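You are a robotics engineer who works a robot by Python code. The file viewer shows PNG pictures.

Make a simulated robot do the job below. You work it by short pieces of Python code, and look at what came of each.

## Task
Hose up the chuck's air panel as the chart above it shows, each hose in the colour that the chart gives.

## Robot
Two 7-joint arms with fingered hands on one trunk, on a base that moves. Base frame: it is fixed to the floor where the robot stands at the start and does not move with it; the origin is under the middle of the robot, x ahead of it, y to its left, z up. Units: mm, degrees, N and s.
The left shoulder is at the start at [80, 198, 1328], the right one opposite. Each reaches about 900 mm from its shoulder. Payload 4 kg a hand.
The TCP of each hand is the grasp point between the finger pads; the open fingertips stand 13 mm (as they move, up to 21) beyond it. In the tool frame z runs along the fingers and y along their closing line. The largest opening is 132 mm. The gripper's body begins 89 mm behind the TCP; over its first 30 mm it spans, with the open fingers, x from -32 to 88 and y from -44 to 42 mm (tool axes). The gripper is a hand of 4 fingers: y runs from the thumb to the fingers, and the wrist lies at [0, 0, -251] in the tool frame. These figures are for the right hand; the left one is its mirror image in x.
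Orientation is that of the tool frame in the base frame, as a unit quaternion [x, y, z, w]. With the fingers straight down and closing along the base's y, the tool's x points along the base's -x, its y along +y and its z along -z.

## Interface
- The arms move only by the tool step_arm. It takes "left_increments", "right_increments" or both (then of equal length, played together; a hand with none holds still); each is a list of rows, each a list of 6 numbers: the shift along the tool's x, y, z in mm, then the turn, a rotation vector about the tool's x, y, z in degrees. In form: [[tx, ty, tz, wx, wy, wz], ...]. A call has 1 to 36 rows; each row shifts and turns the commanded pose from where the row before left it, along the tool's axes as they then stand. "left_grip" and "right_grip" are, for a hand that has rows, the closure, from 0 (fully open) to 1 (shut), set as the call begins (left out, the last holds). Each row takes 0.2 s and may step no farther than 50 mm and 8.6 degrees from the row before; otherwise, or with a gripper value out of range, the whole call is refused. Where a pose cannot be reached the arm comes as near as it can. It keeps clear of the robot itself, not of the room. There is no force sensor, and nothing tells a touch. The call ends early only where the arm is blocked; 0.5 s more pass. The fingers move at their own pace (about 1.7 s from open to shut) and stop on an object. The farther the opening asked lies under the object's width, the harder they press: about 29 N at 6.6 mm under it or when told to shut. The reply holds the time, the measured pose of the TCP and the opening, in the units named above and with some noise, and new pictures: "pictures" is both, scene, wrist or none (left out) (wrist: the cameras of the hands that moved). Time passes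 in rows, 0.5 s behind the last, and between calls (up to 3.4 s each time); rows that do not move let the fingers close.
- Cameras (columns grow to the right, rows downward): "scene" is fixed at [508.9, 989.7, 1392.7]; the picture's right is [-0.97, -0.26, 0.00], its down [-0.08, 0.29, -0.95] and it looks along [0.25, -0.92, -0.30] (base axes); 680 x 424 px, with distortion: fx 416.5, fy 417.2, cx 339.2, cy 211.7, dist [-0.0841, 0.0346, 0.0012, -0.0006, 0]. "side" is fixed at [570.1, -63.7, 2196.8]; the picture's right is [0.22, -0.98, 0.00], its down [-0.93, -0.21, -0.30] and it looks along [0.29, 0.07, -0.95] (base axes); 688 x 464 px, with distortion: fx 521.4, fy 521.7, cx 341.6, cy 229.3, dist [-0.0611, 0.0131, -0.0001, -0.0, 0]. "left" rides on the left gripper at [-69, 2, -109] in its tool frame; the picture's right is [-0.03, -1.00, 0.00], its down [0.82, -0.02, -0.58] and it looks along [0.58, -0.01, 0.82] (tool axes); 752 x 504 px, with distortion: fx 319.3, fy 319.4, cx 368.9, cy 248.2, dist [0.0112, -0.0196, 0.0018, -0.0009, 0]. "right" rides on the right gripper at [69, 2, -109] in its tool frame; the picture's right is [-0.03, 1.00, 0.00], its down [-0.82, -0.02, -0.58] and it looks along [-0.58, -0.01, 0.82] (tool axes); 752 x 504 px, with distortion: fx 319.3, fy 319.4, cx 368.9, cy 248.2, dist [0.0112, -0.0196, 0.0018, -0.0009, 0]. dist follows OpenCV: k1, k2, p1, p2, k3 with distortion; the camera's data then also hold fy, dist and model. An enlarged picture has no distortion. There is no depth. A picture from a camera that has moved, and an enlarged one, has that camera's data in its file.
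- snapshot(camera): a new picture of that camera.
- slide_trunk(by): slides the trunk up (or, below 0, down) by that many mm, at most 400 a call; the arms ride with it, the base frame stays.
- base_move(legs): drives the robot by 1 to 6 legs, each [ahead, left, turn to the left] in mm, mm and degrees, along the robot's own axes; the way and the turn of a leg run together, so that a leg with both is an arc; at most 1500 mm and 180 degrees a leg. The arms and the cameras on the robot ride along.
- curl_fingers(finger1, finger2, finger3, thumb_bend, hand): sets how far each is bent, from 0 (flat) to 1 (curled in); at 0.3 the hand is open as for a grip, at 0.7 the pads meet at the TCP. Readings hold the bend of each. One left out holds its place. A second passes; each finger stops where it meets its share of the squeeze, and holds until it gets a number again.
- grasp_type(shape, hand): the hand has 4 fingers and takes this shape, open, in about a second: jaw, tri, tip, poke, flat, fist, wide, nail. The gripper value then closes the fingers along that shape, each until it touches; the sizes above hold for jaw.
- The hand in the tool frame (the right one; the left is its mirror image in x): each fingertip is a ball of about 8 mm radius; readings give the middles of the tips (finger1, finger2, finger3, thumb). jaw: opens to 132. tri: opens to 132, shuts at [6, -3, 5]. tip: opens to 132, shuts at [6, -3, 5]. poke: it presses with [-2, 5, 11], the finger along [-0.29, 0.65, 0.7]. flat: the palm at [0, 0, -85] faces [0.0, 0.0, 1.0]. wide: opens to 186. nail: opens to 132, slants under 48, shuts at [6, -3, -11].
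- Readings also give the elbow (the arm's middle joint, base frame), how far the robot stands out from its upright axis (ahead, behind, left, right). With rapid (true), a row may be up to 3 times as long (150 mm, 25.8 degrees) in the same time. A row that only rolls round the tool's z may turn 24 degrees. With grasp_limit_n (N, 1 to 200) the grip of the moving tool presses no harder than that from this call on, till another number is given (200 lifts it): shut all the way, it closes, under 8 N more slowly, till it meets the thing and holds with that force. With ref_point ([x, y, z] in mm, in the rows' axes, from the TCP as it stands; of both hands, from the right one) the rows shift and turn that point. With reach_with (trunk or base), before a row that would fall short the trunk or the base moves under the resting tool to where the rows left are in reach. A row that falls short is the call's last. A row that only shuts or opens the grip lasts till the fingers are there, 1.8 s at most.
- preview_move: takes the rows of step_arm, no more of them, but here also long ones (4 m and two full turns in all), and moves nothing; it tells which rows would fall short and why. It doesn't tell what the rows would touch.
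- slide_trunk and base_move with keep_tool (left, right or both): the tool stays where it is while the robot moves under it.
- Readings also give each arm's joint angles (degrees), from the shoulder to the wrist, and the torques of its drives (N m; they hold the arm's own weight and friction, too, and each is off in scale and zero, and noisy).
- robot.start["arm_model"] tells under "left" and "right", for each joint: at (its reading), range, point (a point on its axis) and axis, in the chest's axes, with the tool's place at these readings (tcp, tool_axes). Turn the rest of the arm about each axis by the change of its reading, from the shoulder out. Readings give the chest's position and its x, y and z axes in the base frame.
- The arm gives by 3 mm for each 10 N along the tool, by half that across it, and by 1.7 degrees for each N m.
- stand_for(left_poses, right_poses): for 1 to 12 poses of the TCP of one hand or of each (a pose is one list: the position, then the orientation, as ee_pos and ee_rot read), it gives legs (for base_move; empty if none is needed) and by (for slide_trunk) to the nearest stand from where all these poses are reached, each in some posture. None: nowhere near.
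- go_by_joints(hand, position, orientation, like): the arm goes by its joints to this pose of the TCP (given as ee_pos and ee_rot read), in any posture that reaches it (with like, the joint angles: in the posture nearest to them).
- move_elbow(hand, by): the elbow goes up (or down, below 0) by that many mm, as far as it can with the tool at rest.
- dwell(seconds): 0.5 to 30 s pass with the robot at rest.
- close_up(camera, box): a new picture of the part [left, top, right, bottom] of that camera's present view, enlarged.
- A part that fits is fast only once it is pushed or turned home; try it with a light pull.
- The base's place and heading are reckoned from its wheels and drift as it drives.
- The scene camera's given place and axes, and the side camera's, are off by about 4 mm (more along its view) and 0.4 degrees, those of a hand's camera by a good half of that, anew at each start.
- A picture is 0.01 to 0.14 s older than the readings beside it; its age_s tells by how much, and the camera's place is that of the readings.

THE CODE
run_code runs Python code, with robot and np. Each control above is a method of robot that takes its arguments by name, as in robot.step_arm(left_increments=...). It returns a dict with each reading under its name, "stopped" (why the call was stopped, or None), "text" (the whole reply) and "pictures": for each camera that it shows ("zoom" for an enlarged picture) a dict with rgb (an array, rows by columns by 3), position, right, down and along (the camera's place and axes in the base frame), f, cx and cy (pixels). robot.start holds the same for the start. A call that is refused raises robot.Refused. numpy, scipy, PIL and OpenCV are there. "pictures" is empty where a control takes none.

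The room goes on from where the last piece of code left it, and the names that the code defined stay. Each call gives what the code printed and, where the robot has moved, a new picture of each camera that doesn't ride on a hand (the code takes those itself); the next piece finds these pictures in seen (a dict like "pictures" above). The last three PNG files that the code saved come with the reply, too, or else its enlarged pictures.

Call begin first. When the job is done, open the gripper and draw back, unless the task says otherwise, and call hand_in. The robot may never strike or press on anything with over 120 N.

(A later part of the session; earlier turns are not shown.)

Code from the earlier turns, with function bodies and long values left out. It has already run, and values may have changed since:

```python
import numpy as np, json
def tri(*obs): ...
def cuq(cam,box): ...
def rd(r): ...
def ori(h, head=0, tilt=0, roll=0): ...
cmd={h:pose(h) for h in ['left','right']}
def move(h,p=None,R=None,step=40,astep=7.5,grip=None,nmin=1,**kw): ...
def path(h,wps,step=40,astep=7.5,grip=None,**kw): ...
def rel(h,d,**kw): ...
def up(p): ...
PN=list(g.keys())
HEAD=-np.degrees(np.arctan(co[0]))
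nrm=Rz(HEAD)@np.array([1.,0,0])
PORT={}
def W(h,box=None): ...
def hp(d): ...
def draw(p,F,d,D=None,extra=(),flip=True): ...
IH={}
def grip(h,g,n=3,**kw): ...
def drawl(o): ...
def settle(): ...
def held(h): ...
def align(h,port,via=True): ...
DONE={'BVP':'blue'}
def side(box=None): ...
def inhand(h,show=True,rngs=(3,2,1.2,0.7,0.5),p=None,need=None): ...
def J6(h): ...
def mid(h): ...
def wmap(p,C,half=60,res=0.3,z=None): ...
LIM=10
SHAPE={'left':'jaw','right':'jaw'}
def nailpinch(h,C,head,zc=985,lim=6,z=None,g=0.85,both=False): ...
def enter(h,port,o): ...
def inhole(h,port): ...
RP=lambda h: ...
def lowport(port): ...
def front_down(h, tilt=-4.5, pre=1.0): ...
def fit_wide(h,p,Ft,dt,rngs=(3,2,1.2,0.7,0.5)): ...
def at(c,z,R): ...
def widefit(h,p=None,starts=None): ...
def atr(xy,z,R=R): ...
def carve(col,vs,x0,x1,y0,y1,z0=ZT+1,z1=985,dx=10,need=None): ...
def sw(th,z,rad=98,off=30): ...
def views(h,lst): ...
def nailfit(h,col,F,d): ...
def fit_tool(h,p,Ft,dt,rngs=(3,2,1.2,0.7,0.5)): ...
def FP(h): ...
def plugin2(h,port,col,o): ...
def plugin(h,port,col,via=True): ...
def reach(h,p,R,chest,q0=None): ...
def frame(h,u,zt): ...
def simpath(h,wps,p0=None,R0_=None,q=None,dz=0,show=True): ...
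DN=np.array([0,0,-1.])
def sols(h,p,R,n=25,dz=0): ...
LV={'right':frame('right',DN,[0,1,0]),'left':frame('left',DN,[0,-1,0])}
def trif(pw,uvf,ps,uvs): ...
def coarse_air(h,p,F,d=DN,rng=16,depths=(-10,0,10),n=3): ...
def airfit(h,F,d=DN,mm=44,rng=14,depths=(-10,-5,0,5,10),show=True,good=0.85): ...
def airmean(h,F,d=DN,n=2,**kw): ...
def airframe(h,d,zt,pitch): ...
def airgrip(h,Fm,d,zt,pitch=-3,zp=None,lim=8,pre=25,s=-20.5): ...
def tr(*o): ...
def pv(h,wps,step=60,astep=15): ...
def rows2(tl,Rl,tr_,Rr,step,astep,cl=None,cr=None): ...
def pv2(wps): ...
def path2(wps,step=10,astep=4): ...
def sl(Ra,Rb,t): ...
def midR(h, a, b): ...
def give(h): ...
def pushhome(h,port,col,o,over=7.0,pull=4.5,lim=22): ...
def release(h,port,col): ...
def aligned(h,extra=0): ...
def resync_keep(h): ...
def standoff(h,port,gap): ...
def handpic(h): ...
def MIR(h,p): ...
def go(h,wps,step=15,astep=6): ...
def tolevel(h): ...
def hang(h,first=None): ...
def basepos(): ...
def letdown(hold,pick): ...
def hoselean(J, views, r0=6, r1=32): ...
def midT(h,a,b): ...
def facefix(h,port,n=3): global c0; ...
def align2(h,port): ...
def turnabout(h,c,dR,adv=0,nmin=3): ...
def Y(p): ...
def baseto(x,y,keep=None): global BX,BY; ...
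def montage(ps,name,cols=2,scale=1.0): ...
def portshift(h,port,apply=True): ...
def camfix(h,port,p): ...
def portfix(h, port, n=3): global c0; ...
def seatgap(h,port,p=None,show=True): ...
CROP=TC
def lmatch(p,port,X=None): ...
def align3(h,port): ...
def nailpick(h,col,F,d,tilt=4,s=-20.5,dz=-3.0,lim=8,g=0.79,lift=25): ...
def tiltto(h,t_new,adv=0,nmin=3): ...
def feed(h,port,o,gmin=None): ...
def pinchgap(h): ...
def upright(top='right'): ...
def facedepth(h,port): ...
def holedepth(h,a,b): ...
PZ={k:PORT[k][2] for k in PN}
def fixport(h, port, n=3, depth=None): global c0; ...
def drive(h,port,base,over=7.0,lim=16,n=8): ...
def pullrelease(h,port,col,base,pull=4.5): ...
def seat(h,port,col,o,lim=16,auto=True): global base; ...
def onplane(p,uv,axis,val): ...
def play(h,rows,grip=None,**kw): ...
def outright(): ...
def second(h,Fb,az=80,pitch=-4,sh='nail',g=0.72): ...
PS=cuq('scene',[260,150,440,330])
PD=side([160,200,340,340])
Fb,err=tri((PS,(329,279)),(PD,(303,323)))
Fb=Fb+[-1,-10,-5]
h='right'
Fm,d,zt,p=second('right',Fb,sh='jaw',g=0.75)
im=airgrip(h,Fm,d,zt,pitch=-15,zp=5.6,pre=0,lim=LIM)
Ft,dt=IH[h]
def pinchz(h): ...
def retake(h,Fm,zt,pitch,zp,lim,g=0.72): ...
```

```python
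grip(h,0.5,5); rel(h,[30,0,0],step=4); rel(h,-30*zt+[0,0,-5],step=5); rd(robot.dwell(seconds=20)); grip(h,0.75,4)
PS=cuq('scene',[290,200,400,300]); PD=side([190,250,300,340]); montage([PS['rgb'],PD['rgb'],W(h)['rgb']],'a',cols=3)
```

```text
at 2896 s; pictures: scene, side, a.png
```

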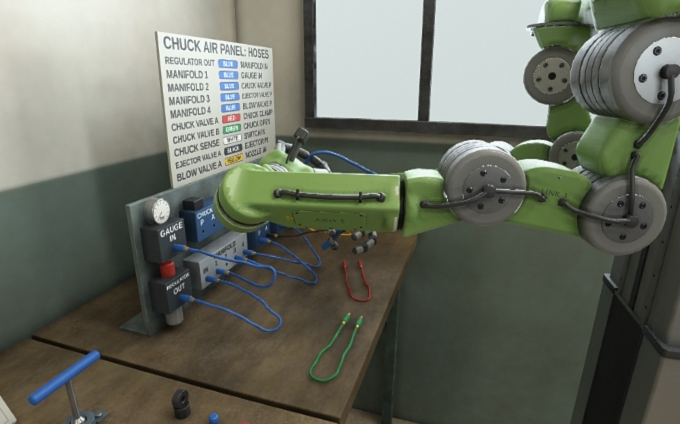

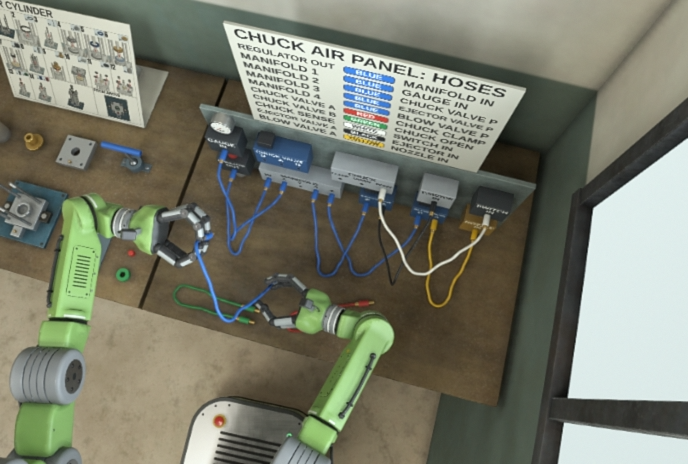

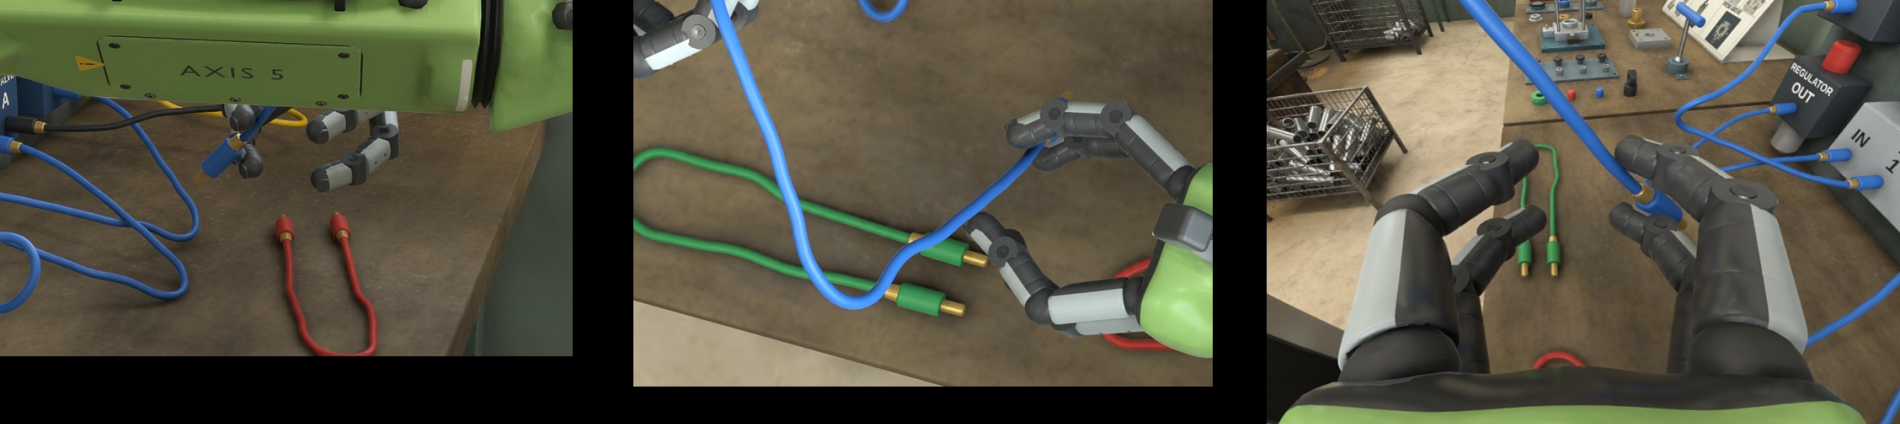

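```python
r=rd(robot.curl_fingers(finger1=0.12,hand=h)); rd(robot.dwell(seconds=1)); im1=W(h)['rgb']
rel(h,[10,-20,-30],step=5); rd(robot.dwell(seconds=2)); im2=W(h)['rgb']
montage([im1,im2],'a',cols=2)
```

```text
at 2902 s; pictures: scene, side, a.png
```

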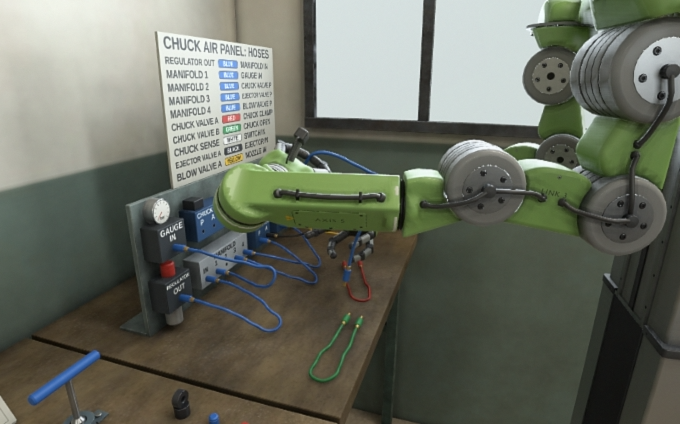

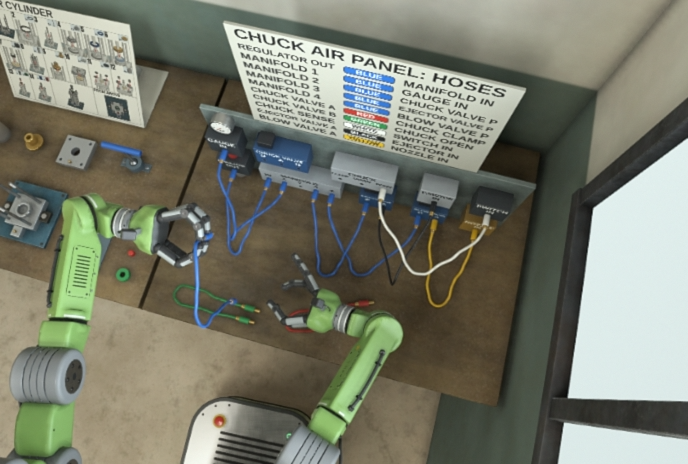

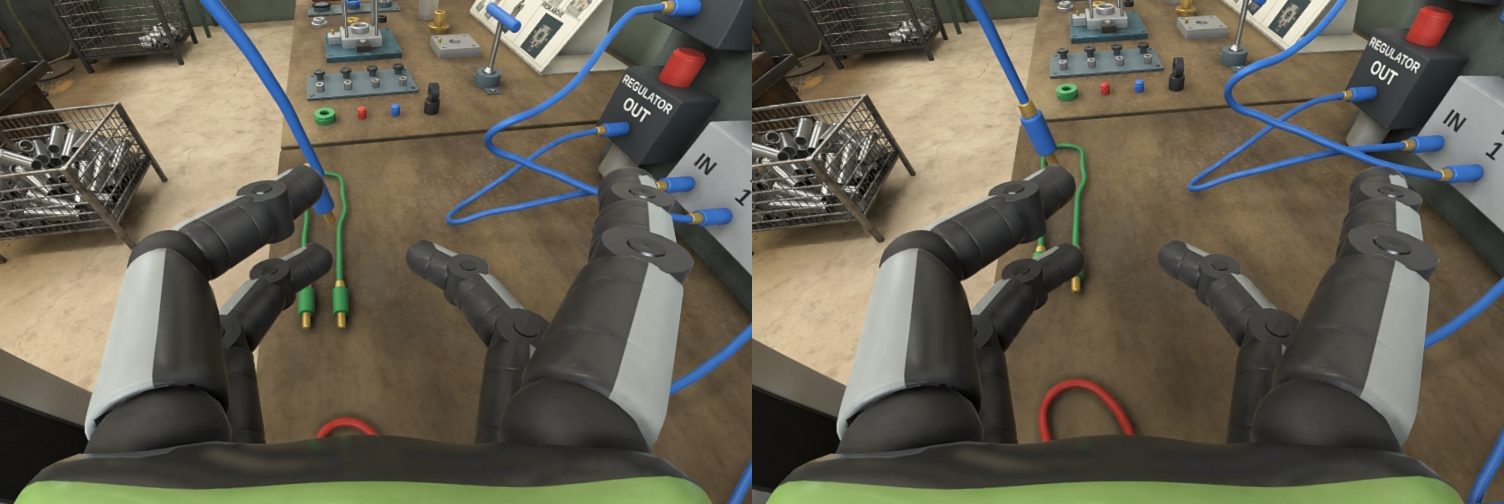

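```python
grip(h,0.75,4,grasp_limit_n=200); rd(robot.dwell(seconds=20)); inhand('left')
R=airframe(h,DN,zt,-8); go(h,[(Fm+[0,0,36]-70*zt,R)],step=8); rd(robot.dwell(seconds=3))
Fm,d,e,p=airmean(h,Fm,DN,rng=22,depths=(-15,-8,0,8,15))
im=airgrip(h,Fm,d,zt,pitch=-16,zp=3.9,pre=0,lim=LIM); print('pinch z',pinchz(h),pinchgap(h)); montage([im,mid('right')],'a',cols=2)
```

```text
in tool [38.6   3.32 -8.63] yaw,pitch [ 2.47 -6.43] inl 0.8
 air [715.9  201.55 995.95] [ 0.25 -0.03 -0.97] in tool [45.74 11.13 80.14] inl 0.98
 air [715.97 201.72 995.78] [ 0.25 -0.03 -0.97] in tool [45.88 11.17 80.34] inl 0.98
 air [716.56 200.27 995.  ] [ 0.25 -0.02 -0.97] in tool [38.56 -0.63  8.39] inl 0.89
 air [716.41 200.6  994.64] [ 0.25 -0.02 -0.97] in tool [38.72 -1.1   8.81] inl 0.89
 in tool [38.22 -0.76 10.23] yaw,pitch [ -0.37 -16.28] inl 0.73
 tips [  5.8   4.1  11.9   4.9 -12.4   5.1  -5.8   4.1]
pinch z 4.330671147161724 24.3
at 2939 s; pictures: scene, side, a.png
```

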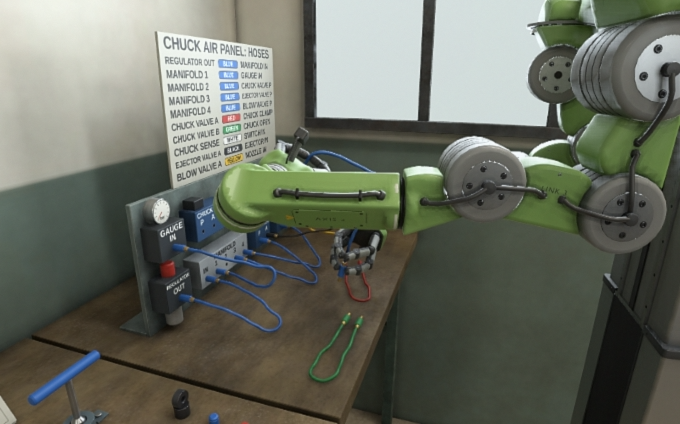

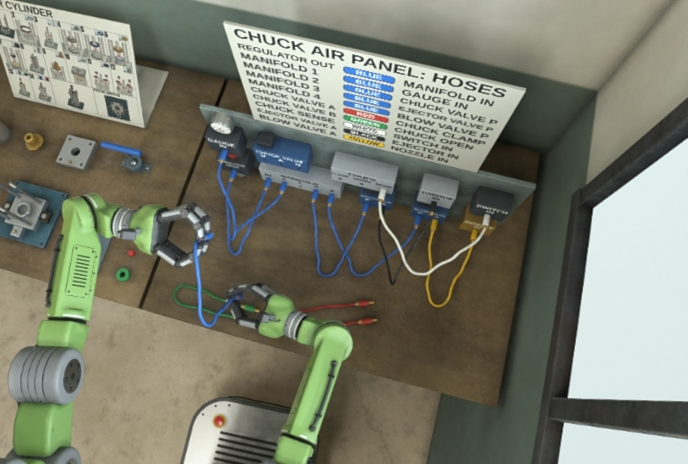

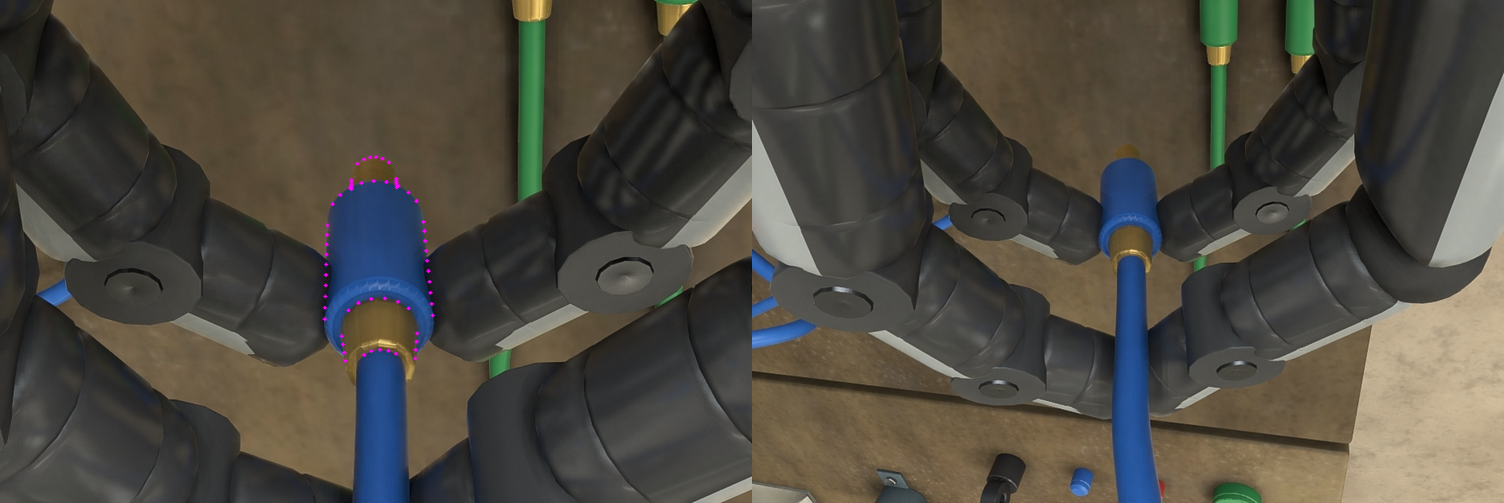

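```python
ims=upright('left'); print('pinch z',pinchz('right'),pinchgap('right'))
if pinchgap('right')<22: montage(ims,'a'); raise RuntimeError('lost')
wps=[([762,305,1000],ori('left',HEAD+8,6),[775,118,990],ori('right',HEAD,14))]
if not pv2(wps): raise RuntimeError('pv')
path2(wps); baseto(300,205,keep='both'); inhand('right'); print('pinch z',pinchz('right'))
h='right'; t,R=standoff(h,'M2',48)
wps=[([768,305,990],ori('left',HEAD+15,6),t+[-10,0,16],R)]
if not pv2(wps): raise RuntimeError('pv')
path2(wps); settle(); inhand(h); print('pinch z',pinchz('right'),pinchgap(h)); portshift(h,'M2')
montage([up(W(h)),up(W('left'))],'a',cols=2)
```

```text
in tool [38.28  3.42 -8.82] yaw,pitch [ 2.89 -6.99] inl 0.78
 in tool [37.86 -0.73 10.18] yaw,pitch [ -0.49 -17.57] inl 0.7
 in tool [39.01  3.51 -8.49] yaw,pitch [ 3.25 -6.05] inl 0.75
 in tool [37.73 -0.74 10.3 ] yaw,pitch [ -0.67 -19.14] inl 0.62
 in tool [38.75  3.63 -8.88] yaw,pitch [ 3.94 -5.29] inl 0.72
 in tool [37.56 -0.75  9.89] yaw,pitch [ -0.38 -18.01] inl 0.69
 in tool [38.54  3.72 -9.37] yaw,pitch [ 4.78 -4.13] inl 0.7
 in tool [37.26 -0.87  9.28] yaw,pitch [ -0.19 -16.98] inl 0.69
pinch z 3.4000241822225483 24.3
base [302.6 201.2  -0.4] None
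 in tool [37.66 -0.84  9.74] yaw,pitch [ -0.21 -17.11] inl 0.66
pinch z 3.6853733789708443
 in tool [37.38 -0.84  9.55] yaw,pitch [ -0.31 -17.1 ] inl 0.75
pinch z 3.5843537749087115 24.3
 port shift lat -0.2 up -0.5 match 0.98
at 2960 s; pictures: scene, side, a.png
```

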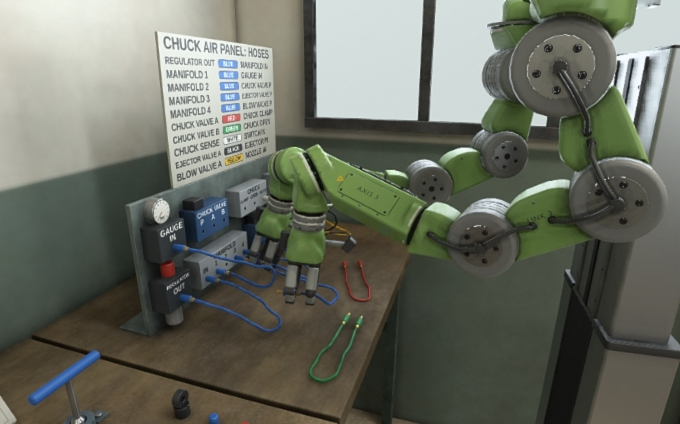

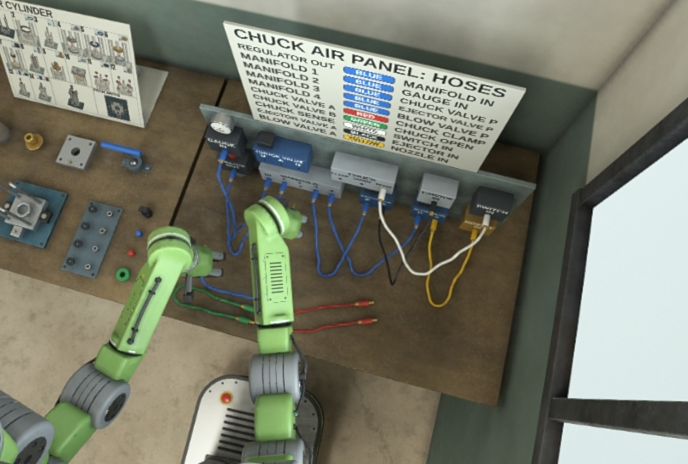

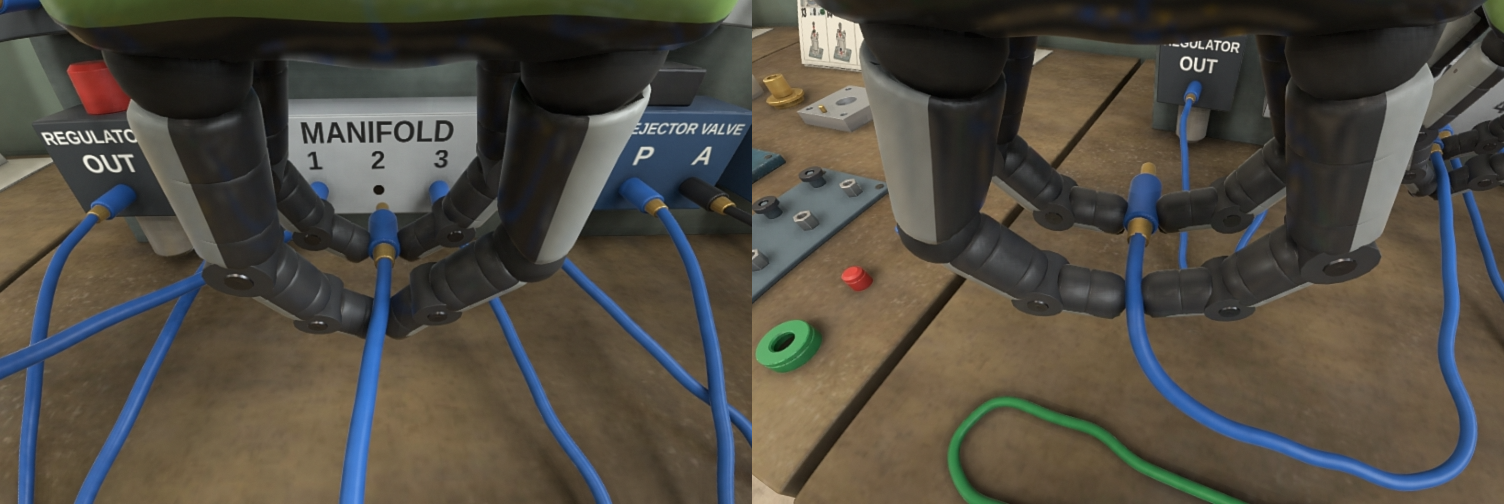

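```python
t,R=standoff(h,'M2',24); move(h,t,R,step=8); settle(); CROP['M2']=0; fixport(h,'M2'); inhand(h)
o=align(h,'M2',via=False); print(aligned(h)[1],pinchz(h)); montage([drawl(o),up(W(h))],'a',cols=2)
```

```text
depth [-1.37 -1.49 -1.35] m 0.98
 shift lat 0.0, z offset -1.0 m 0.98
 in tool [37.73 -0.84  9.73] yaw,pitch [ -0.29 -16.64] inl 0.75
 look gap 11.2 lat 0.87 up 0.44 | yaw -0.1 pitch 0.6 | rim 38 sc 0.86 inl 0.78 [37.76 -0.83  9.72]
 look gap 7.7 lat 0.15 up -0.41 | yaw -0.2 pitch 0.7 | rim 30 sc 0.83 inl 0.77 [37.85 -0.84  9.75]
 look gap 5.7 lat -0.27 up -0.29 | yaw -0.1 pitch 0.7 | rim 26 sc 0.82 inl 0.77 [37.85 -0.83  9.73]
[-2.53 16.24] 3.949111392561395
at 2971 s; pictures: scene, side, a.png
```

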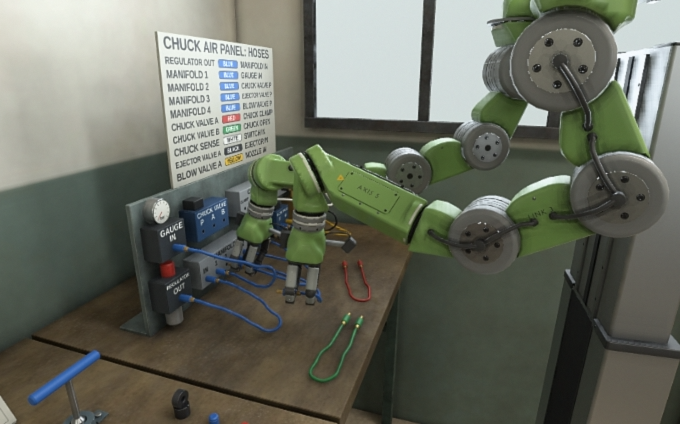

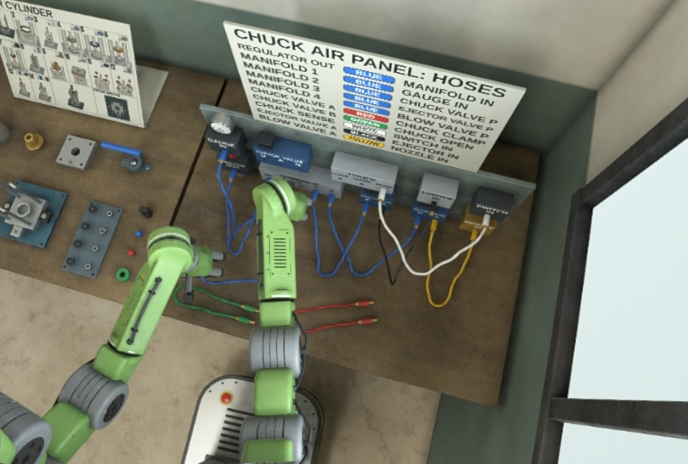

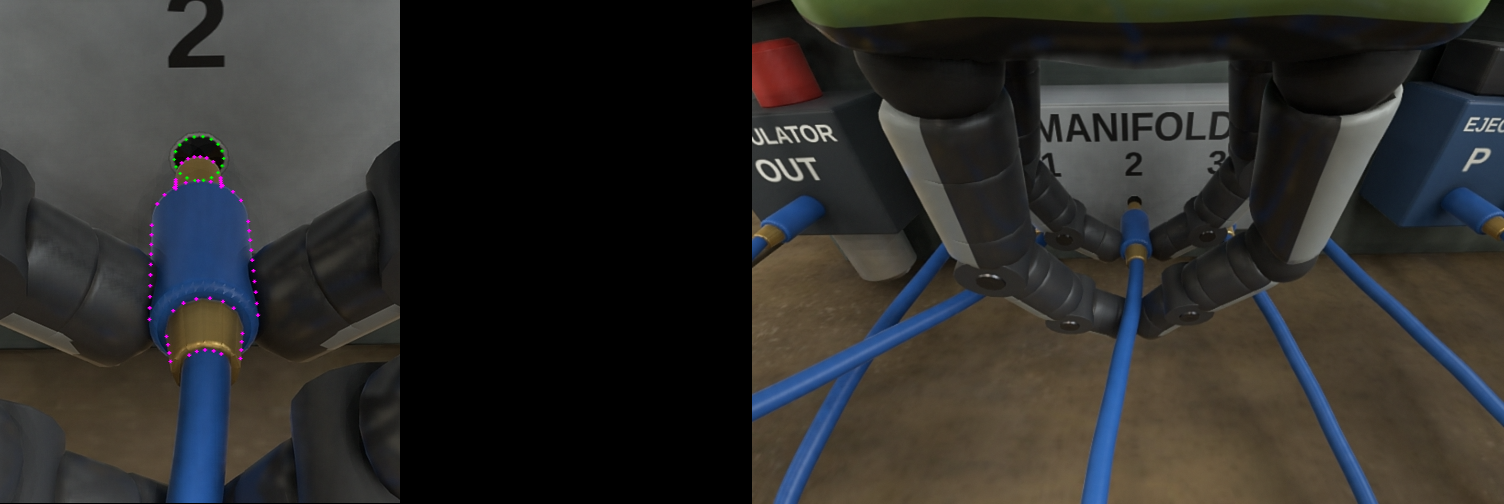

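```python
settle(); base=give(h); j0=J6(h)
ok,c,ims=enter(h,'M2',o); print(ok,give(h)-base,J6(h)-j0)
o=inhole(h,'M2')
if ok and c['gap']<10.3 and abs(J6(h)-j0)<1.0:
    for k in range(3):
        g=give(h)-base; print(' feed gap %.1f give %.1f pitch %.1f inl %.2f J6 %.2f'%(o['gap'],g,hp(o['d'])[1],o['inl'],J6(h)))
        if o['gap']<4.5 or g>3.2: break
        rel(h,2.2*nrm,step=1.5); settle(); o=inhole(h,'M2')
print(o['gap'],pinchgap(h)); montage([draw(o['p'],o['F'],o['d'])],'a',cols=1)
```

```text
chk gap 8.8 (7.6) lat -1.4 up -0.9 | pitch 1.5 give 1.1 J6 0.82 inl 0.61
True -0.06761770764369177 0.69
 feed gap 8.8 give -0.1 pitch 1.5 inl 0.59 J6 0.82
 feed gap 5.6 give 0.0 pitch 0.3 inl 0.61 J6 0.84
 feed gap 5.0 give 1.7 pitch 0.8 inl 0.61 J6 1.22
4.750045107544433 24.3
at 2977 s; pictures: scene, side, a.png
```

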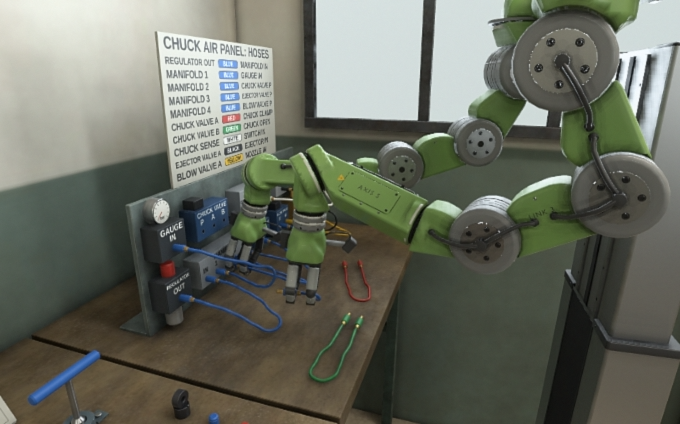

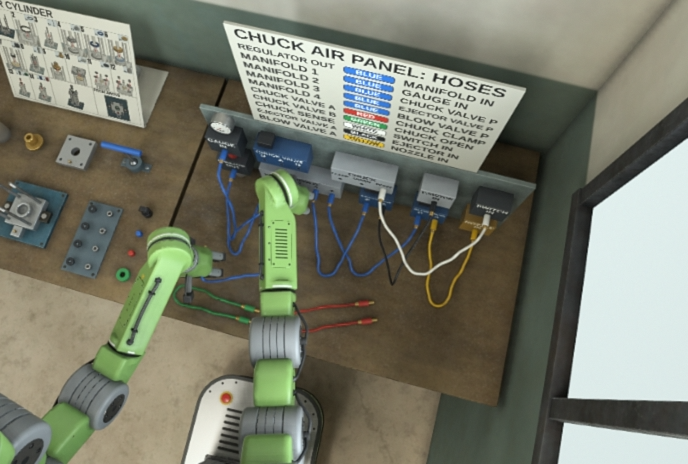

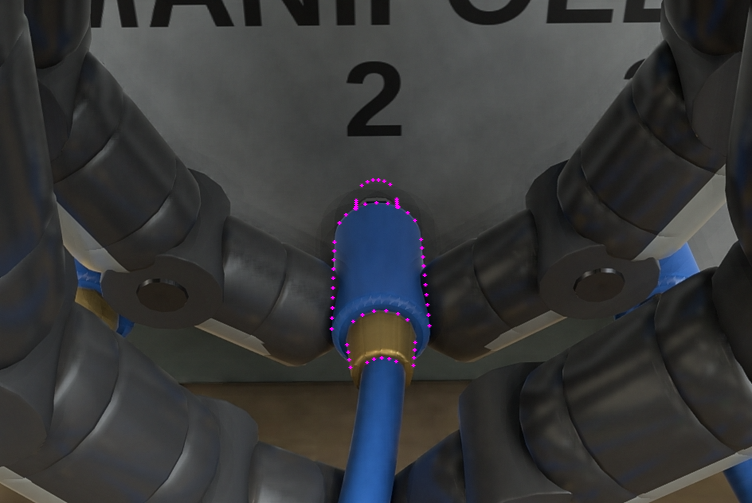

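```python
base-=0.8
o=drive(h,'M2',base,lim=15); print(pinchgap(h)); montage([draw(o['p'],o['F'],o['d'])],'a',cols=1)
```

```text
gaps [ 4.96  4.27 -0.48 -0.49] give [2.32 4.22 4.39 6.31] J6 [1.54, 1.9, 1.76, 2.24] pitch [0.64 1.15 0.61 0.38]
 now gap -0.6 [-3.56  0.02] 0.59
24.0
at 2981 s; pictures: scene, side, a.png
```

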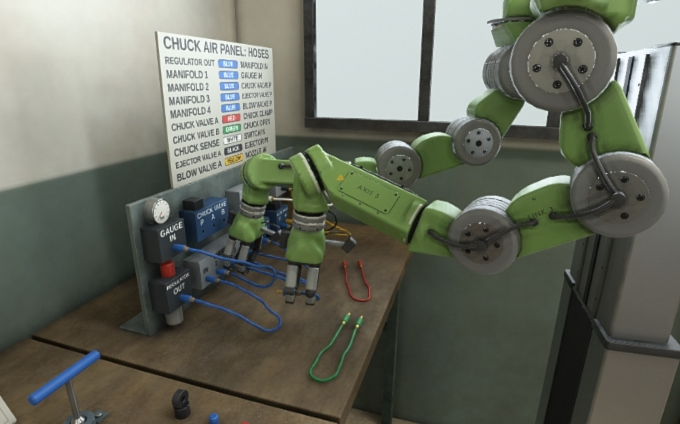

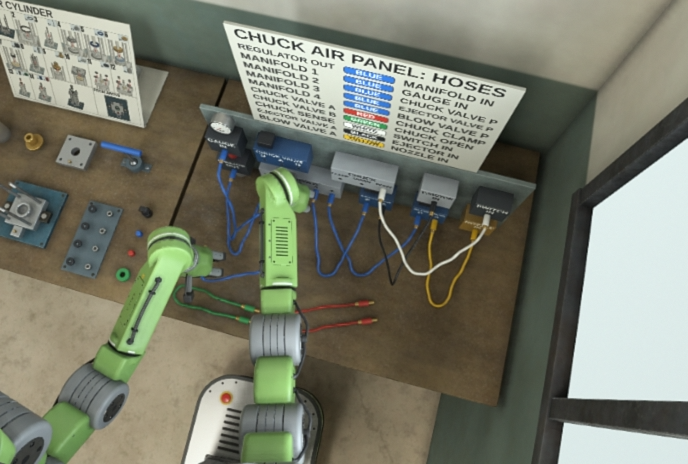

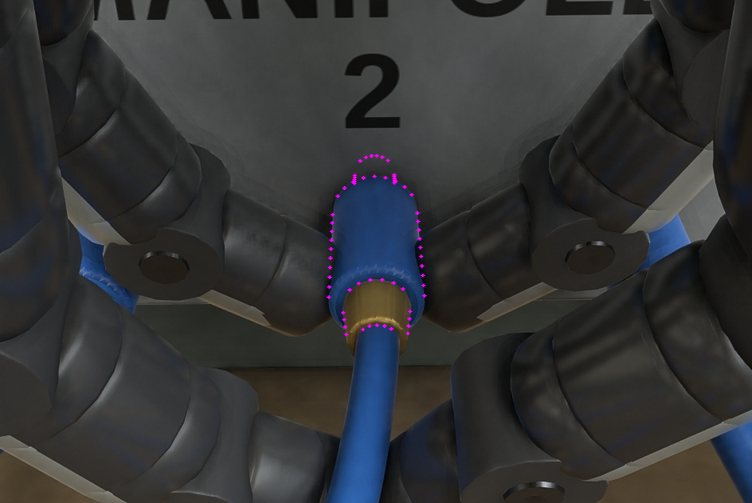

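```python
def release(h,port,col):
    grip(h,0.86 if SHAPE[h]=='jaw' else 0.80,4,grasp_limit_n=200); z=-cmd[h][1][:,2]
    path(h,[(cmd[h][0]-3*nrm+12*z,None,6),(cmd[h][0]-12*nrm+40*z,None,12)]); settle()
    g_,im=seatgap(h,port)
    if g_<=1.05: DONE[port]=(col,round(float(g_),2))
    else: print('NOT HOME')
    return im
im=pullrelease(h,'M2','blue',base); print(DONE.get('M2'))
for q in PN: PORT[q][2]=PZ[q]
go('right',[(cmd['right'][0]+np.array([-25,-10,30]),None),([880,60,1070],ori('right',0,10)),([810,-10,1100],ori('right',0,8))])
h='left'
go(h,[([775,280,1050],ori(h,HEAD+10,5)),([810,240,1088],ori(h,HEAD+3,4)),([880,220,1080],ori(h,HEAD,4))],step=8,astep=4); inhand(h)
baseto(340,205,keep='both'); inhand(h); portshift(h,'CVP')
montage([im,up(W(h))],'a',cols=2)
```

```text
pull: gap -0.81 give -3.3 J6 -0.50
 M2 seat gap -0.27 lat -0.16 | match 0.97 inl 0.75
('blue', -0.27)
 in tool [39.35  3.74 -8.12] yaw,pitch [ 4.59 -5.72] inl 0.78
base [336.2 206.5   0.3] None
 in tool [39.59  3.74 -7.92] yaw,pitch [ 4.7  -5.71] inl 0.75
 port shift lat 0.5 up 0.8 match 0.71
at 2998 s; pictures: scene, side, a.png
```

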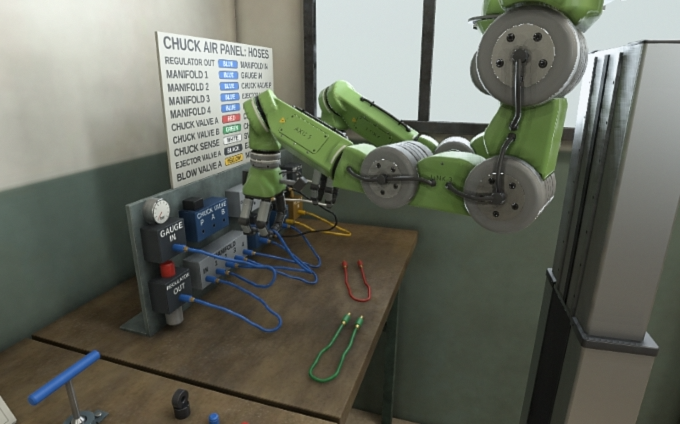

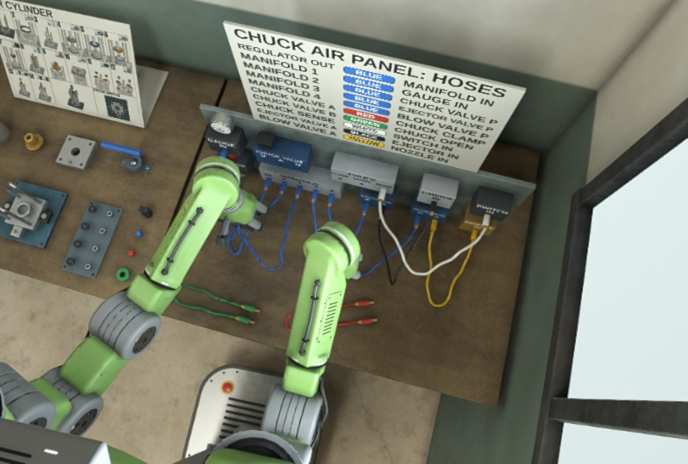

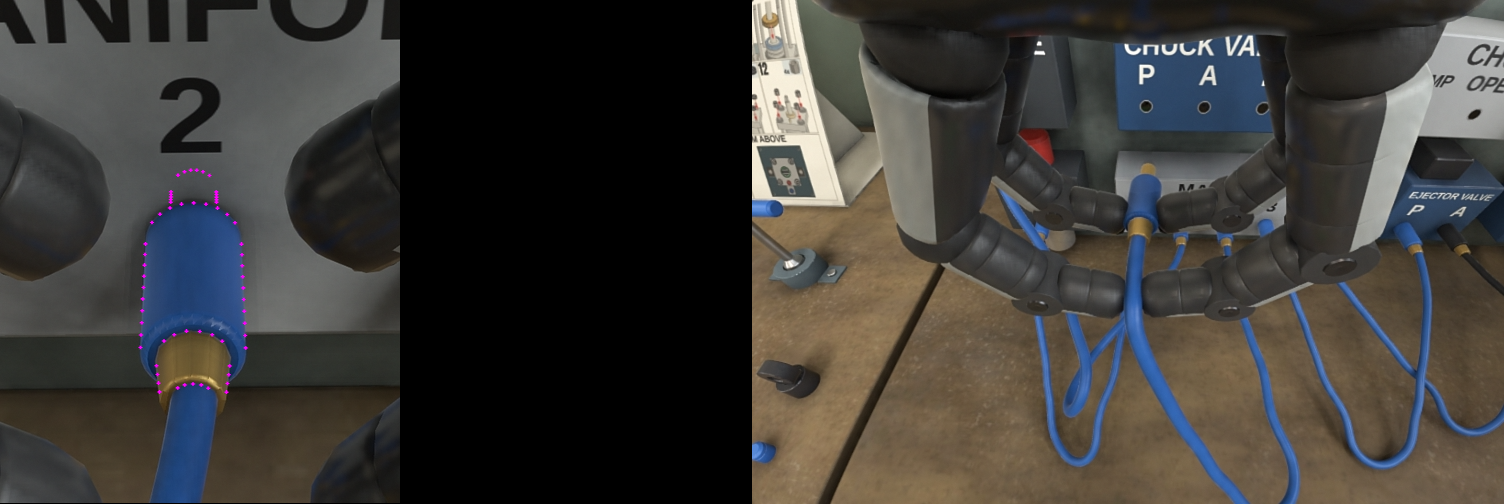

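```python
for k in ('CVP','CVA','CVB','OPEN'): CROP[k]=28
def align4(h,port,first=24):
    inhand(h); t,R=standoff(h,port,first); go(h,[(t,R)],step=10,astep=4); settle(); inhand(h)
    if not held(h): raise RuntimeError('plug lost')
    fixport(h,port); return align(h,port,via=False)
o=align4(h,'CVP'); montage([drawl(o)],'a',cols=2)
im=seat(h,'CVP','blue',o); print(DONE.get('CVP')); montage([im,up(W(h))],'a',cols=2)
```

```text
in tool [39.42  3.76 -8.06] yaw,pitch [ 4.54 -5.73] inl 0.77
 in tool [38.59  3.67 -8.99] yaw,pitch [ 4.33 -4.87] inl 0.8
 depth [4.1  3.78 4.01] m 0.99
 shift lat 0.0, z offset -2.2 m 0.99
 look gap 14.0 lat 0.02 up -0.29 | yaw 0.2 pitch 0.3 | rim 48 sc 0.88 inl 0.80 [38.29  3.67 -9.26]
 look gap 8.2 lat -0.31 up -1.12 | yaw 0.2 pitch 0.4 | rim 31 sc 0.83 inl 0.81 [38.06  3.65 -9.5 ]
 look gap 5.3 lat 0.20 up -0.18 | yaw 0.2 pitch 0.4 | rim 29 sc 0.83 inl 0.80 [38.35  3.66 -9.26]
 chk gap 7.4 (5.5) lat -0.3 up -1.7 | pitch 3.7 give 0.7 J6 0.60 inl 0.55
 entered? True give 1.3 dJ6 0.67 gap 6.5
 gaps [6.08 5.2  2.96 0.52 0.31] give [0.96 4.5  3.88 4.2  6.5 ] J6 [0.46, 0.91, 1.0, 1.42, 2.3] pitch [3.56 3.42 3.6  2.23 2.37]
 now gap 0.4 [-3.83  2.25] 0.53
 pull: gap 0.43 give -4.2 J6 -0.94
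 CVP seat gap 0.32 lat 0.24 | match 0.98 inl 0.72
('blue', 0.32)
at 3020 s; pictures: scene, side, a.png
```

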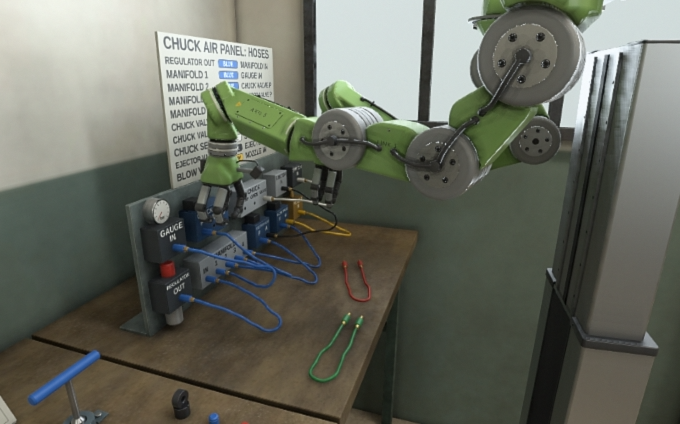

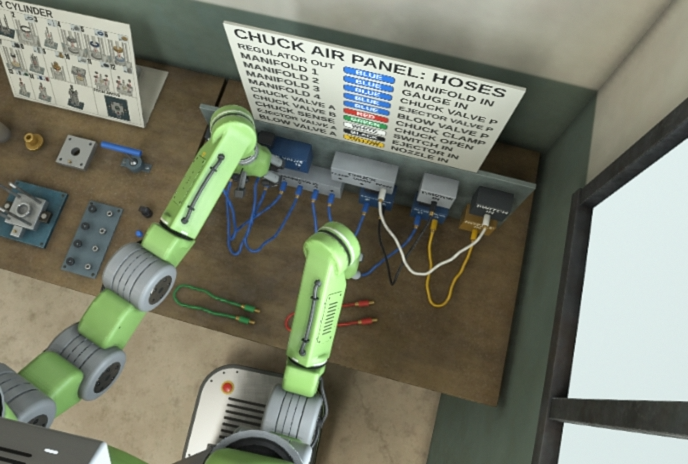

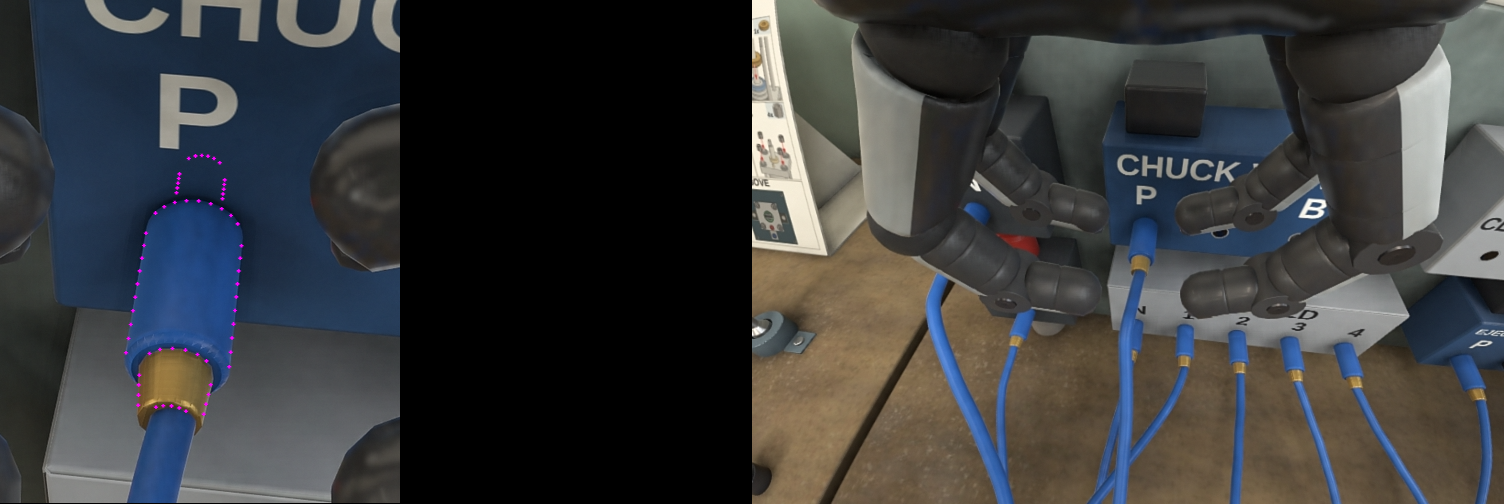

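```python
for q in PN: PORT[q][2]=PZ[q]
go('left',[(cmd['left'][0]+np.array([-35,10,10]),ori('left',0,6)),([870,340,1112],ori('left',0,10))])
baseto(225,205); tolevel('right')
h='left'; go(h,[([700,395,1040],ori(h,-10,3)),([675,395,960],ori(h,-10,0))]); grip(h,0.62,4); settle()
p=W(h); montage([wmap(p,[705,370],70,0.28),up(p)],'a',cols=2)
```

```text
base [228.2 205.   -0.1] None
at 3040 s; pictures: scene, side, a.png
```

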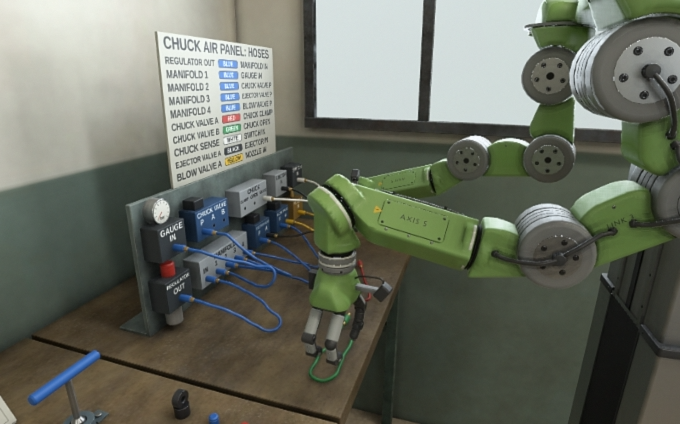

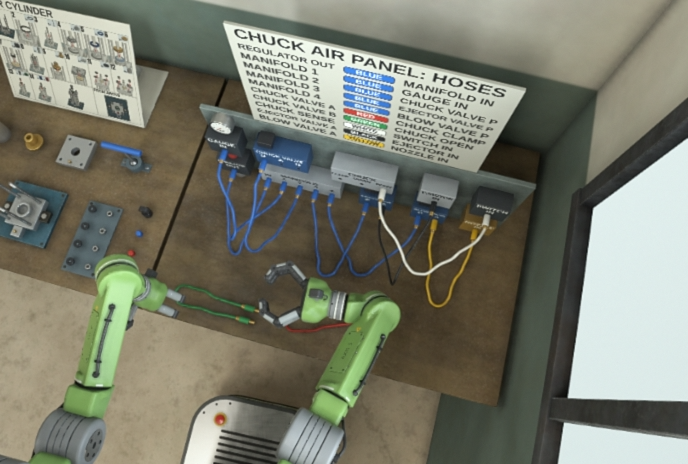

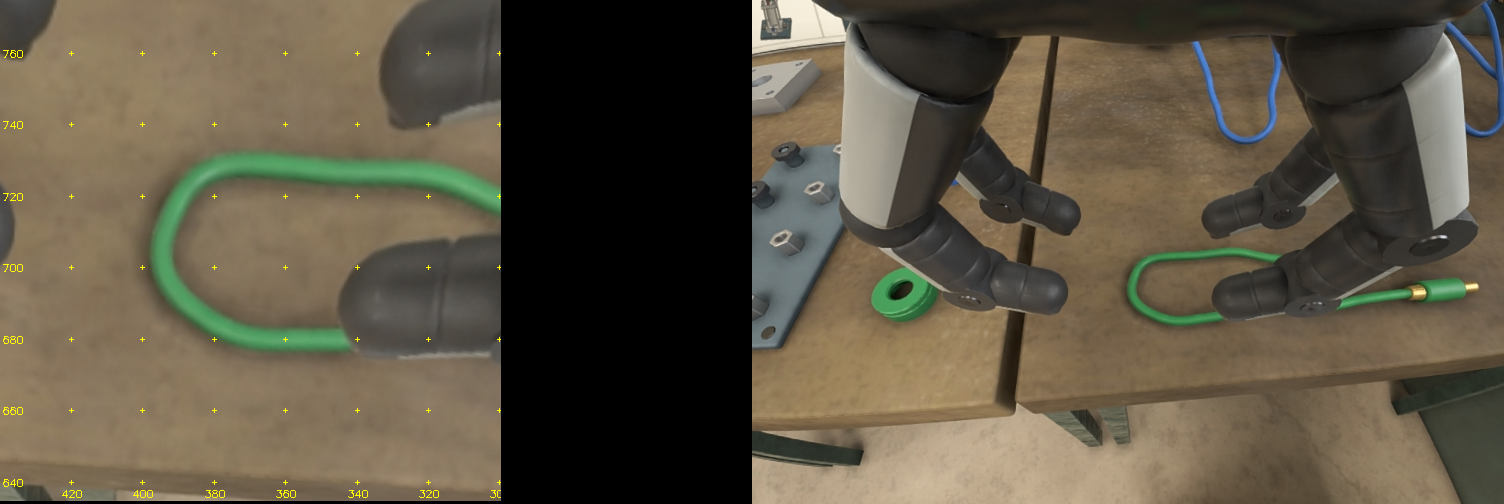

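```python
ims=nailpinch(h,[700,394],-5,zc=950,lim=8,g=0.86)
if pinchgap(h)>13:
    go(h,[([695,372,960],ori(h,-10,0)),([712,350,1040],ori(h,-30,12)),([725,350,1120],ori(h,-60,31)),(MIR(h,[850,140,1180]),ori(h,-83,46)),(MIR(h,[850,110,1215]),ori(h,-90,52))],step=10,astep=5)
    rd(robot.dwell(seconds=18)); print(pinchgap(h))
PD=side([170,240,290,330]); PW=W('right'); PS=cuq('scene',[270,220,390,310])
montage([PD['rgb'],PW['rgb'],PS['rgb']],'a',cols=3)
```

```text
pinch gaps front 16.7 rear 10.4
15.5
at 3076 s; pictures: scene, side, a.png
```

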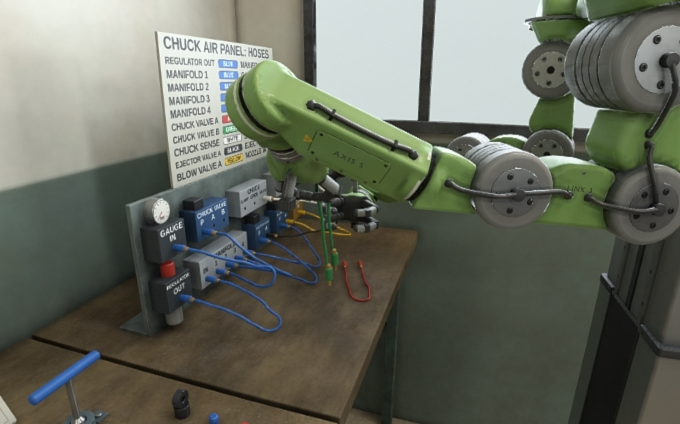

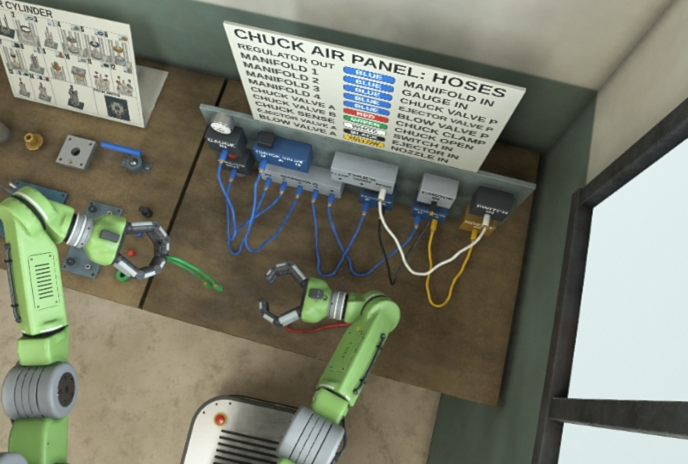

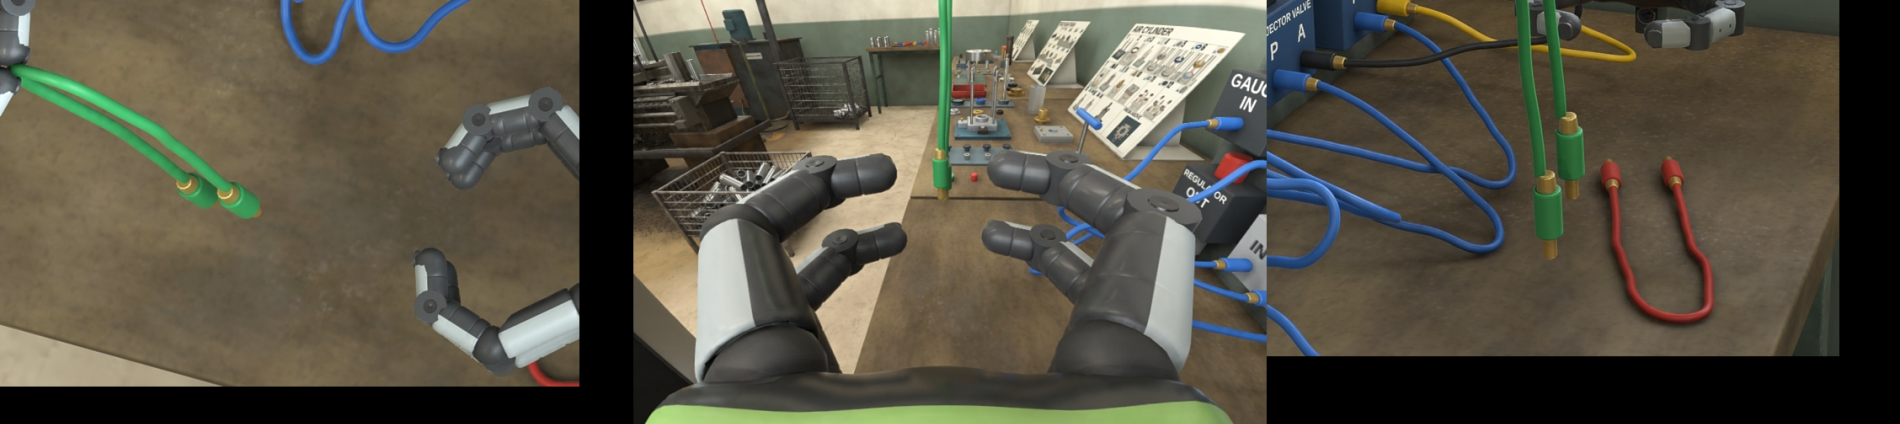

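```python
F,err=tri((PW,(366.6,222)),(PD,(297,246))); print(F,err,tri((PS,(362.6,211)),(PD,(297,246))),tri((PS,(336,281)),(PD,(246,236))))
h='right'; go(h,[(F+np.array([0,-65,38.5]),LV[h])]); rd(robot.dwell(seconds=3))
Fm,d,e,p=airmean(h,F,DN,rng=10,depths=(-10,-5,0,5,10)); im0=draw(p,Fm,d,flip=False)
if np.linalg.norm(Fm-F)>14: montage([im0],'a'); raise RuntimeError('check')
im=airgrip(h,Fm,d,[0,1,0],pitch=-7,zp=-10.0); print(pinchz(h)); montage([im,mid(h)],'a',cols=2)
```

```text
[ 720.21  253.81 1029.67] [1. 1.] (array([ 717.27,  250.34, 1041.41]), array([0.3, 0.3])) (array([ 720.05,  279.71, 1021.91]), array([0.3, 0.3]))
 air [ 721.89  241.77 1038.4 ] [-0.   -0.14 -0.99] in tool [29.85  2.43 50.98] inl 0.97
 air [ 724.88  240.92 1038.54] [ 0.01 -0.15 -0.99] in tool [29.71  5.43 50.15] inl 0.83
Traceback (most recent call last):
  File "code303", line 4, in <module>
    if np.linalg.norm(Fm-F)>14: montage([im0],'a'); raise RuntimeError('check')
                                                    ^^^^^^^^^^^^^^^^^^^^^^^^^^^
RuntimeError: check
at 3082 s; pictures: scene, side, a.png
```

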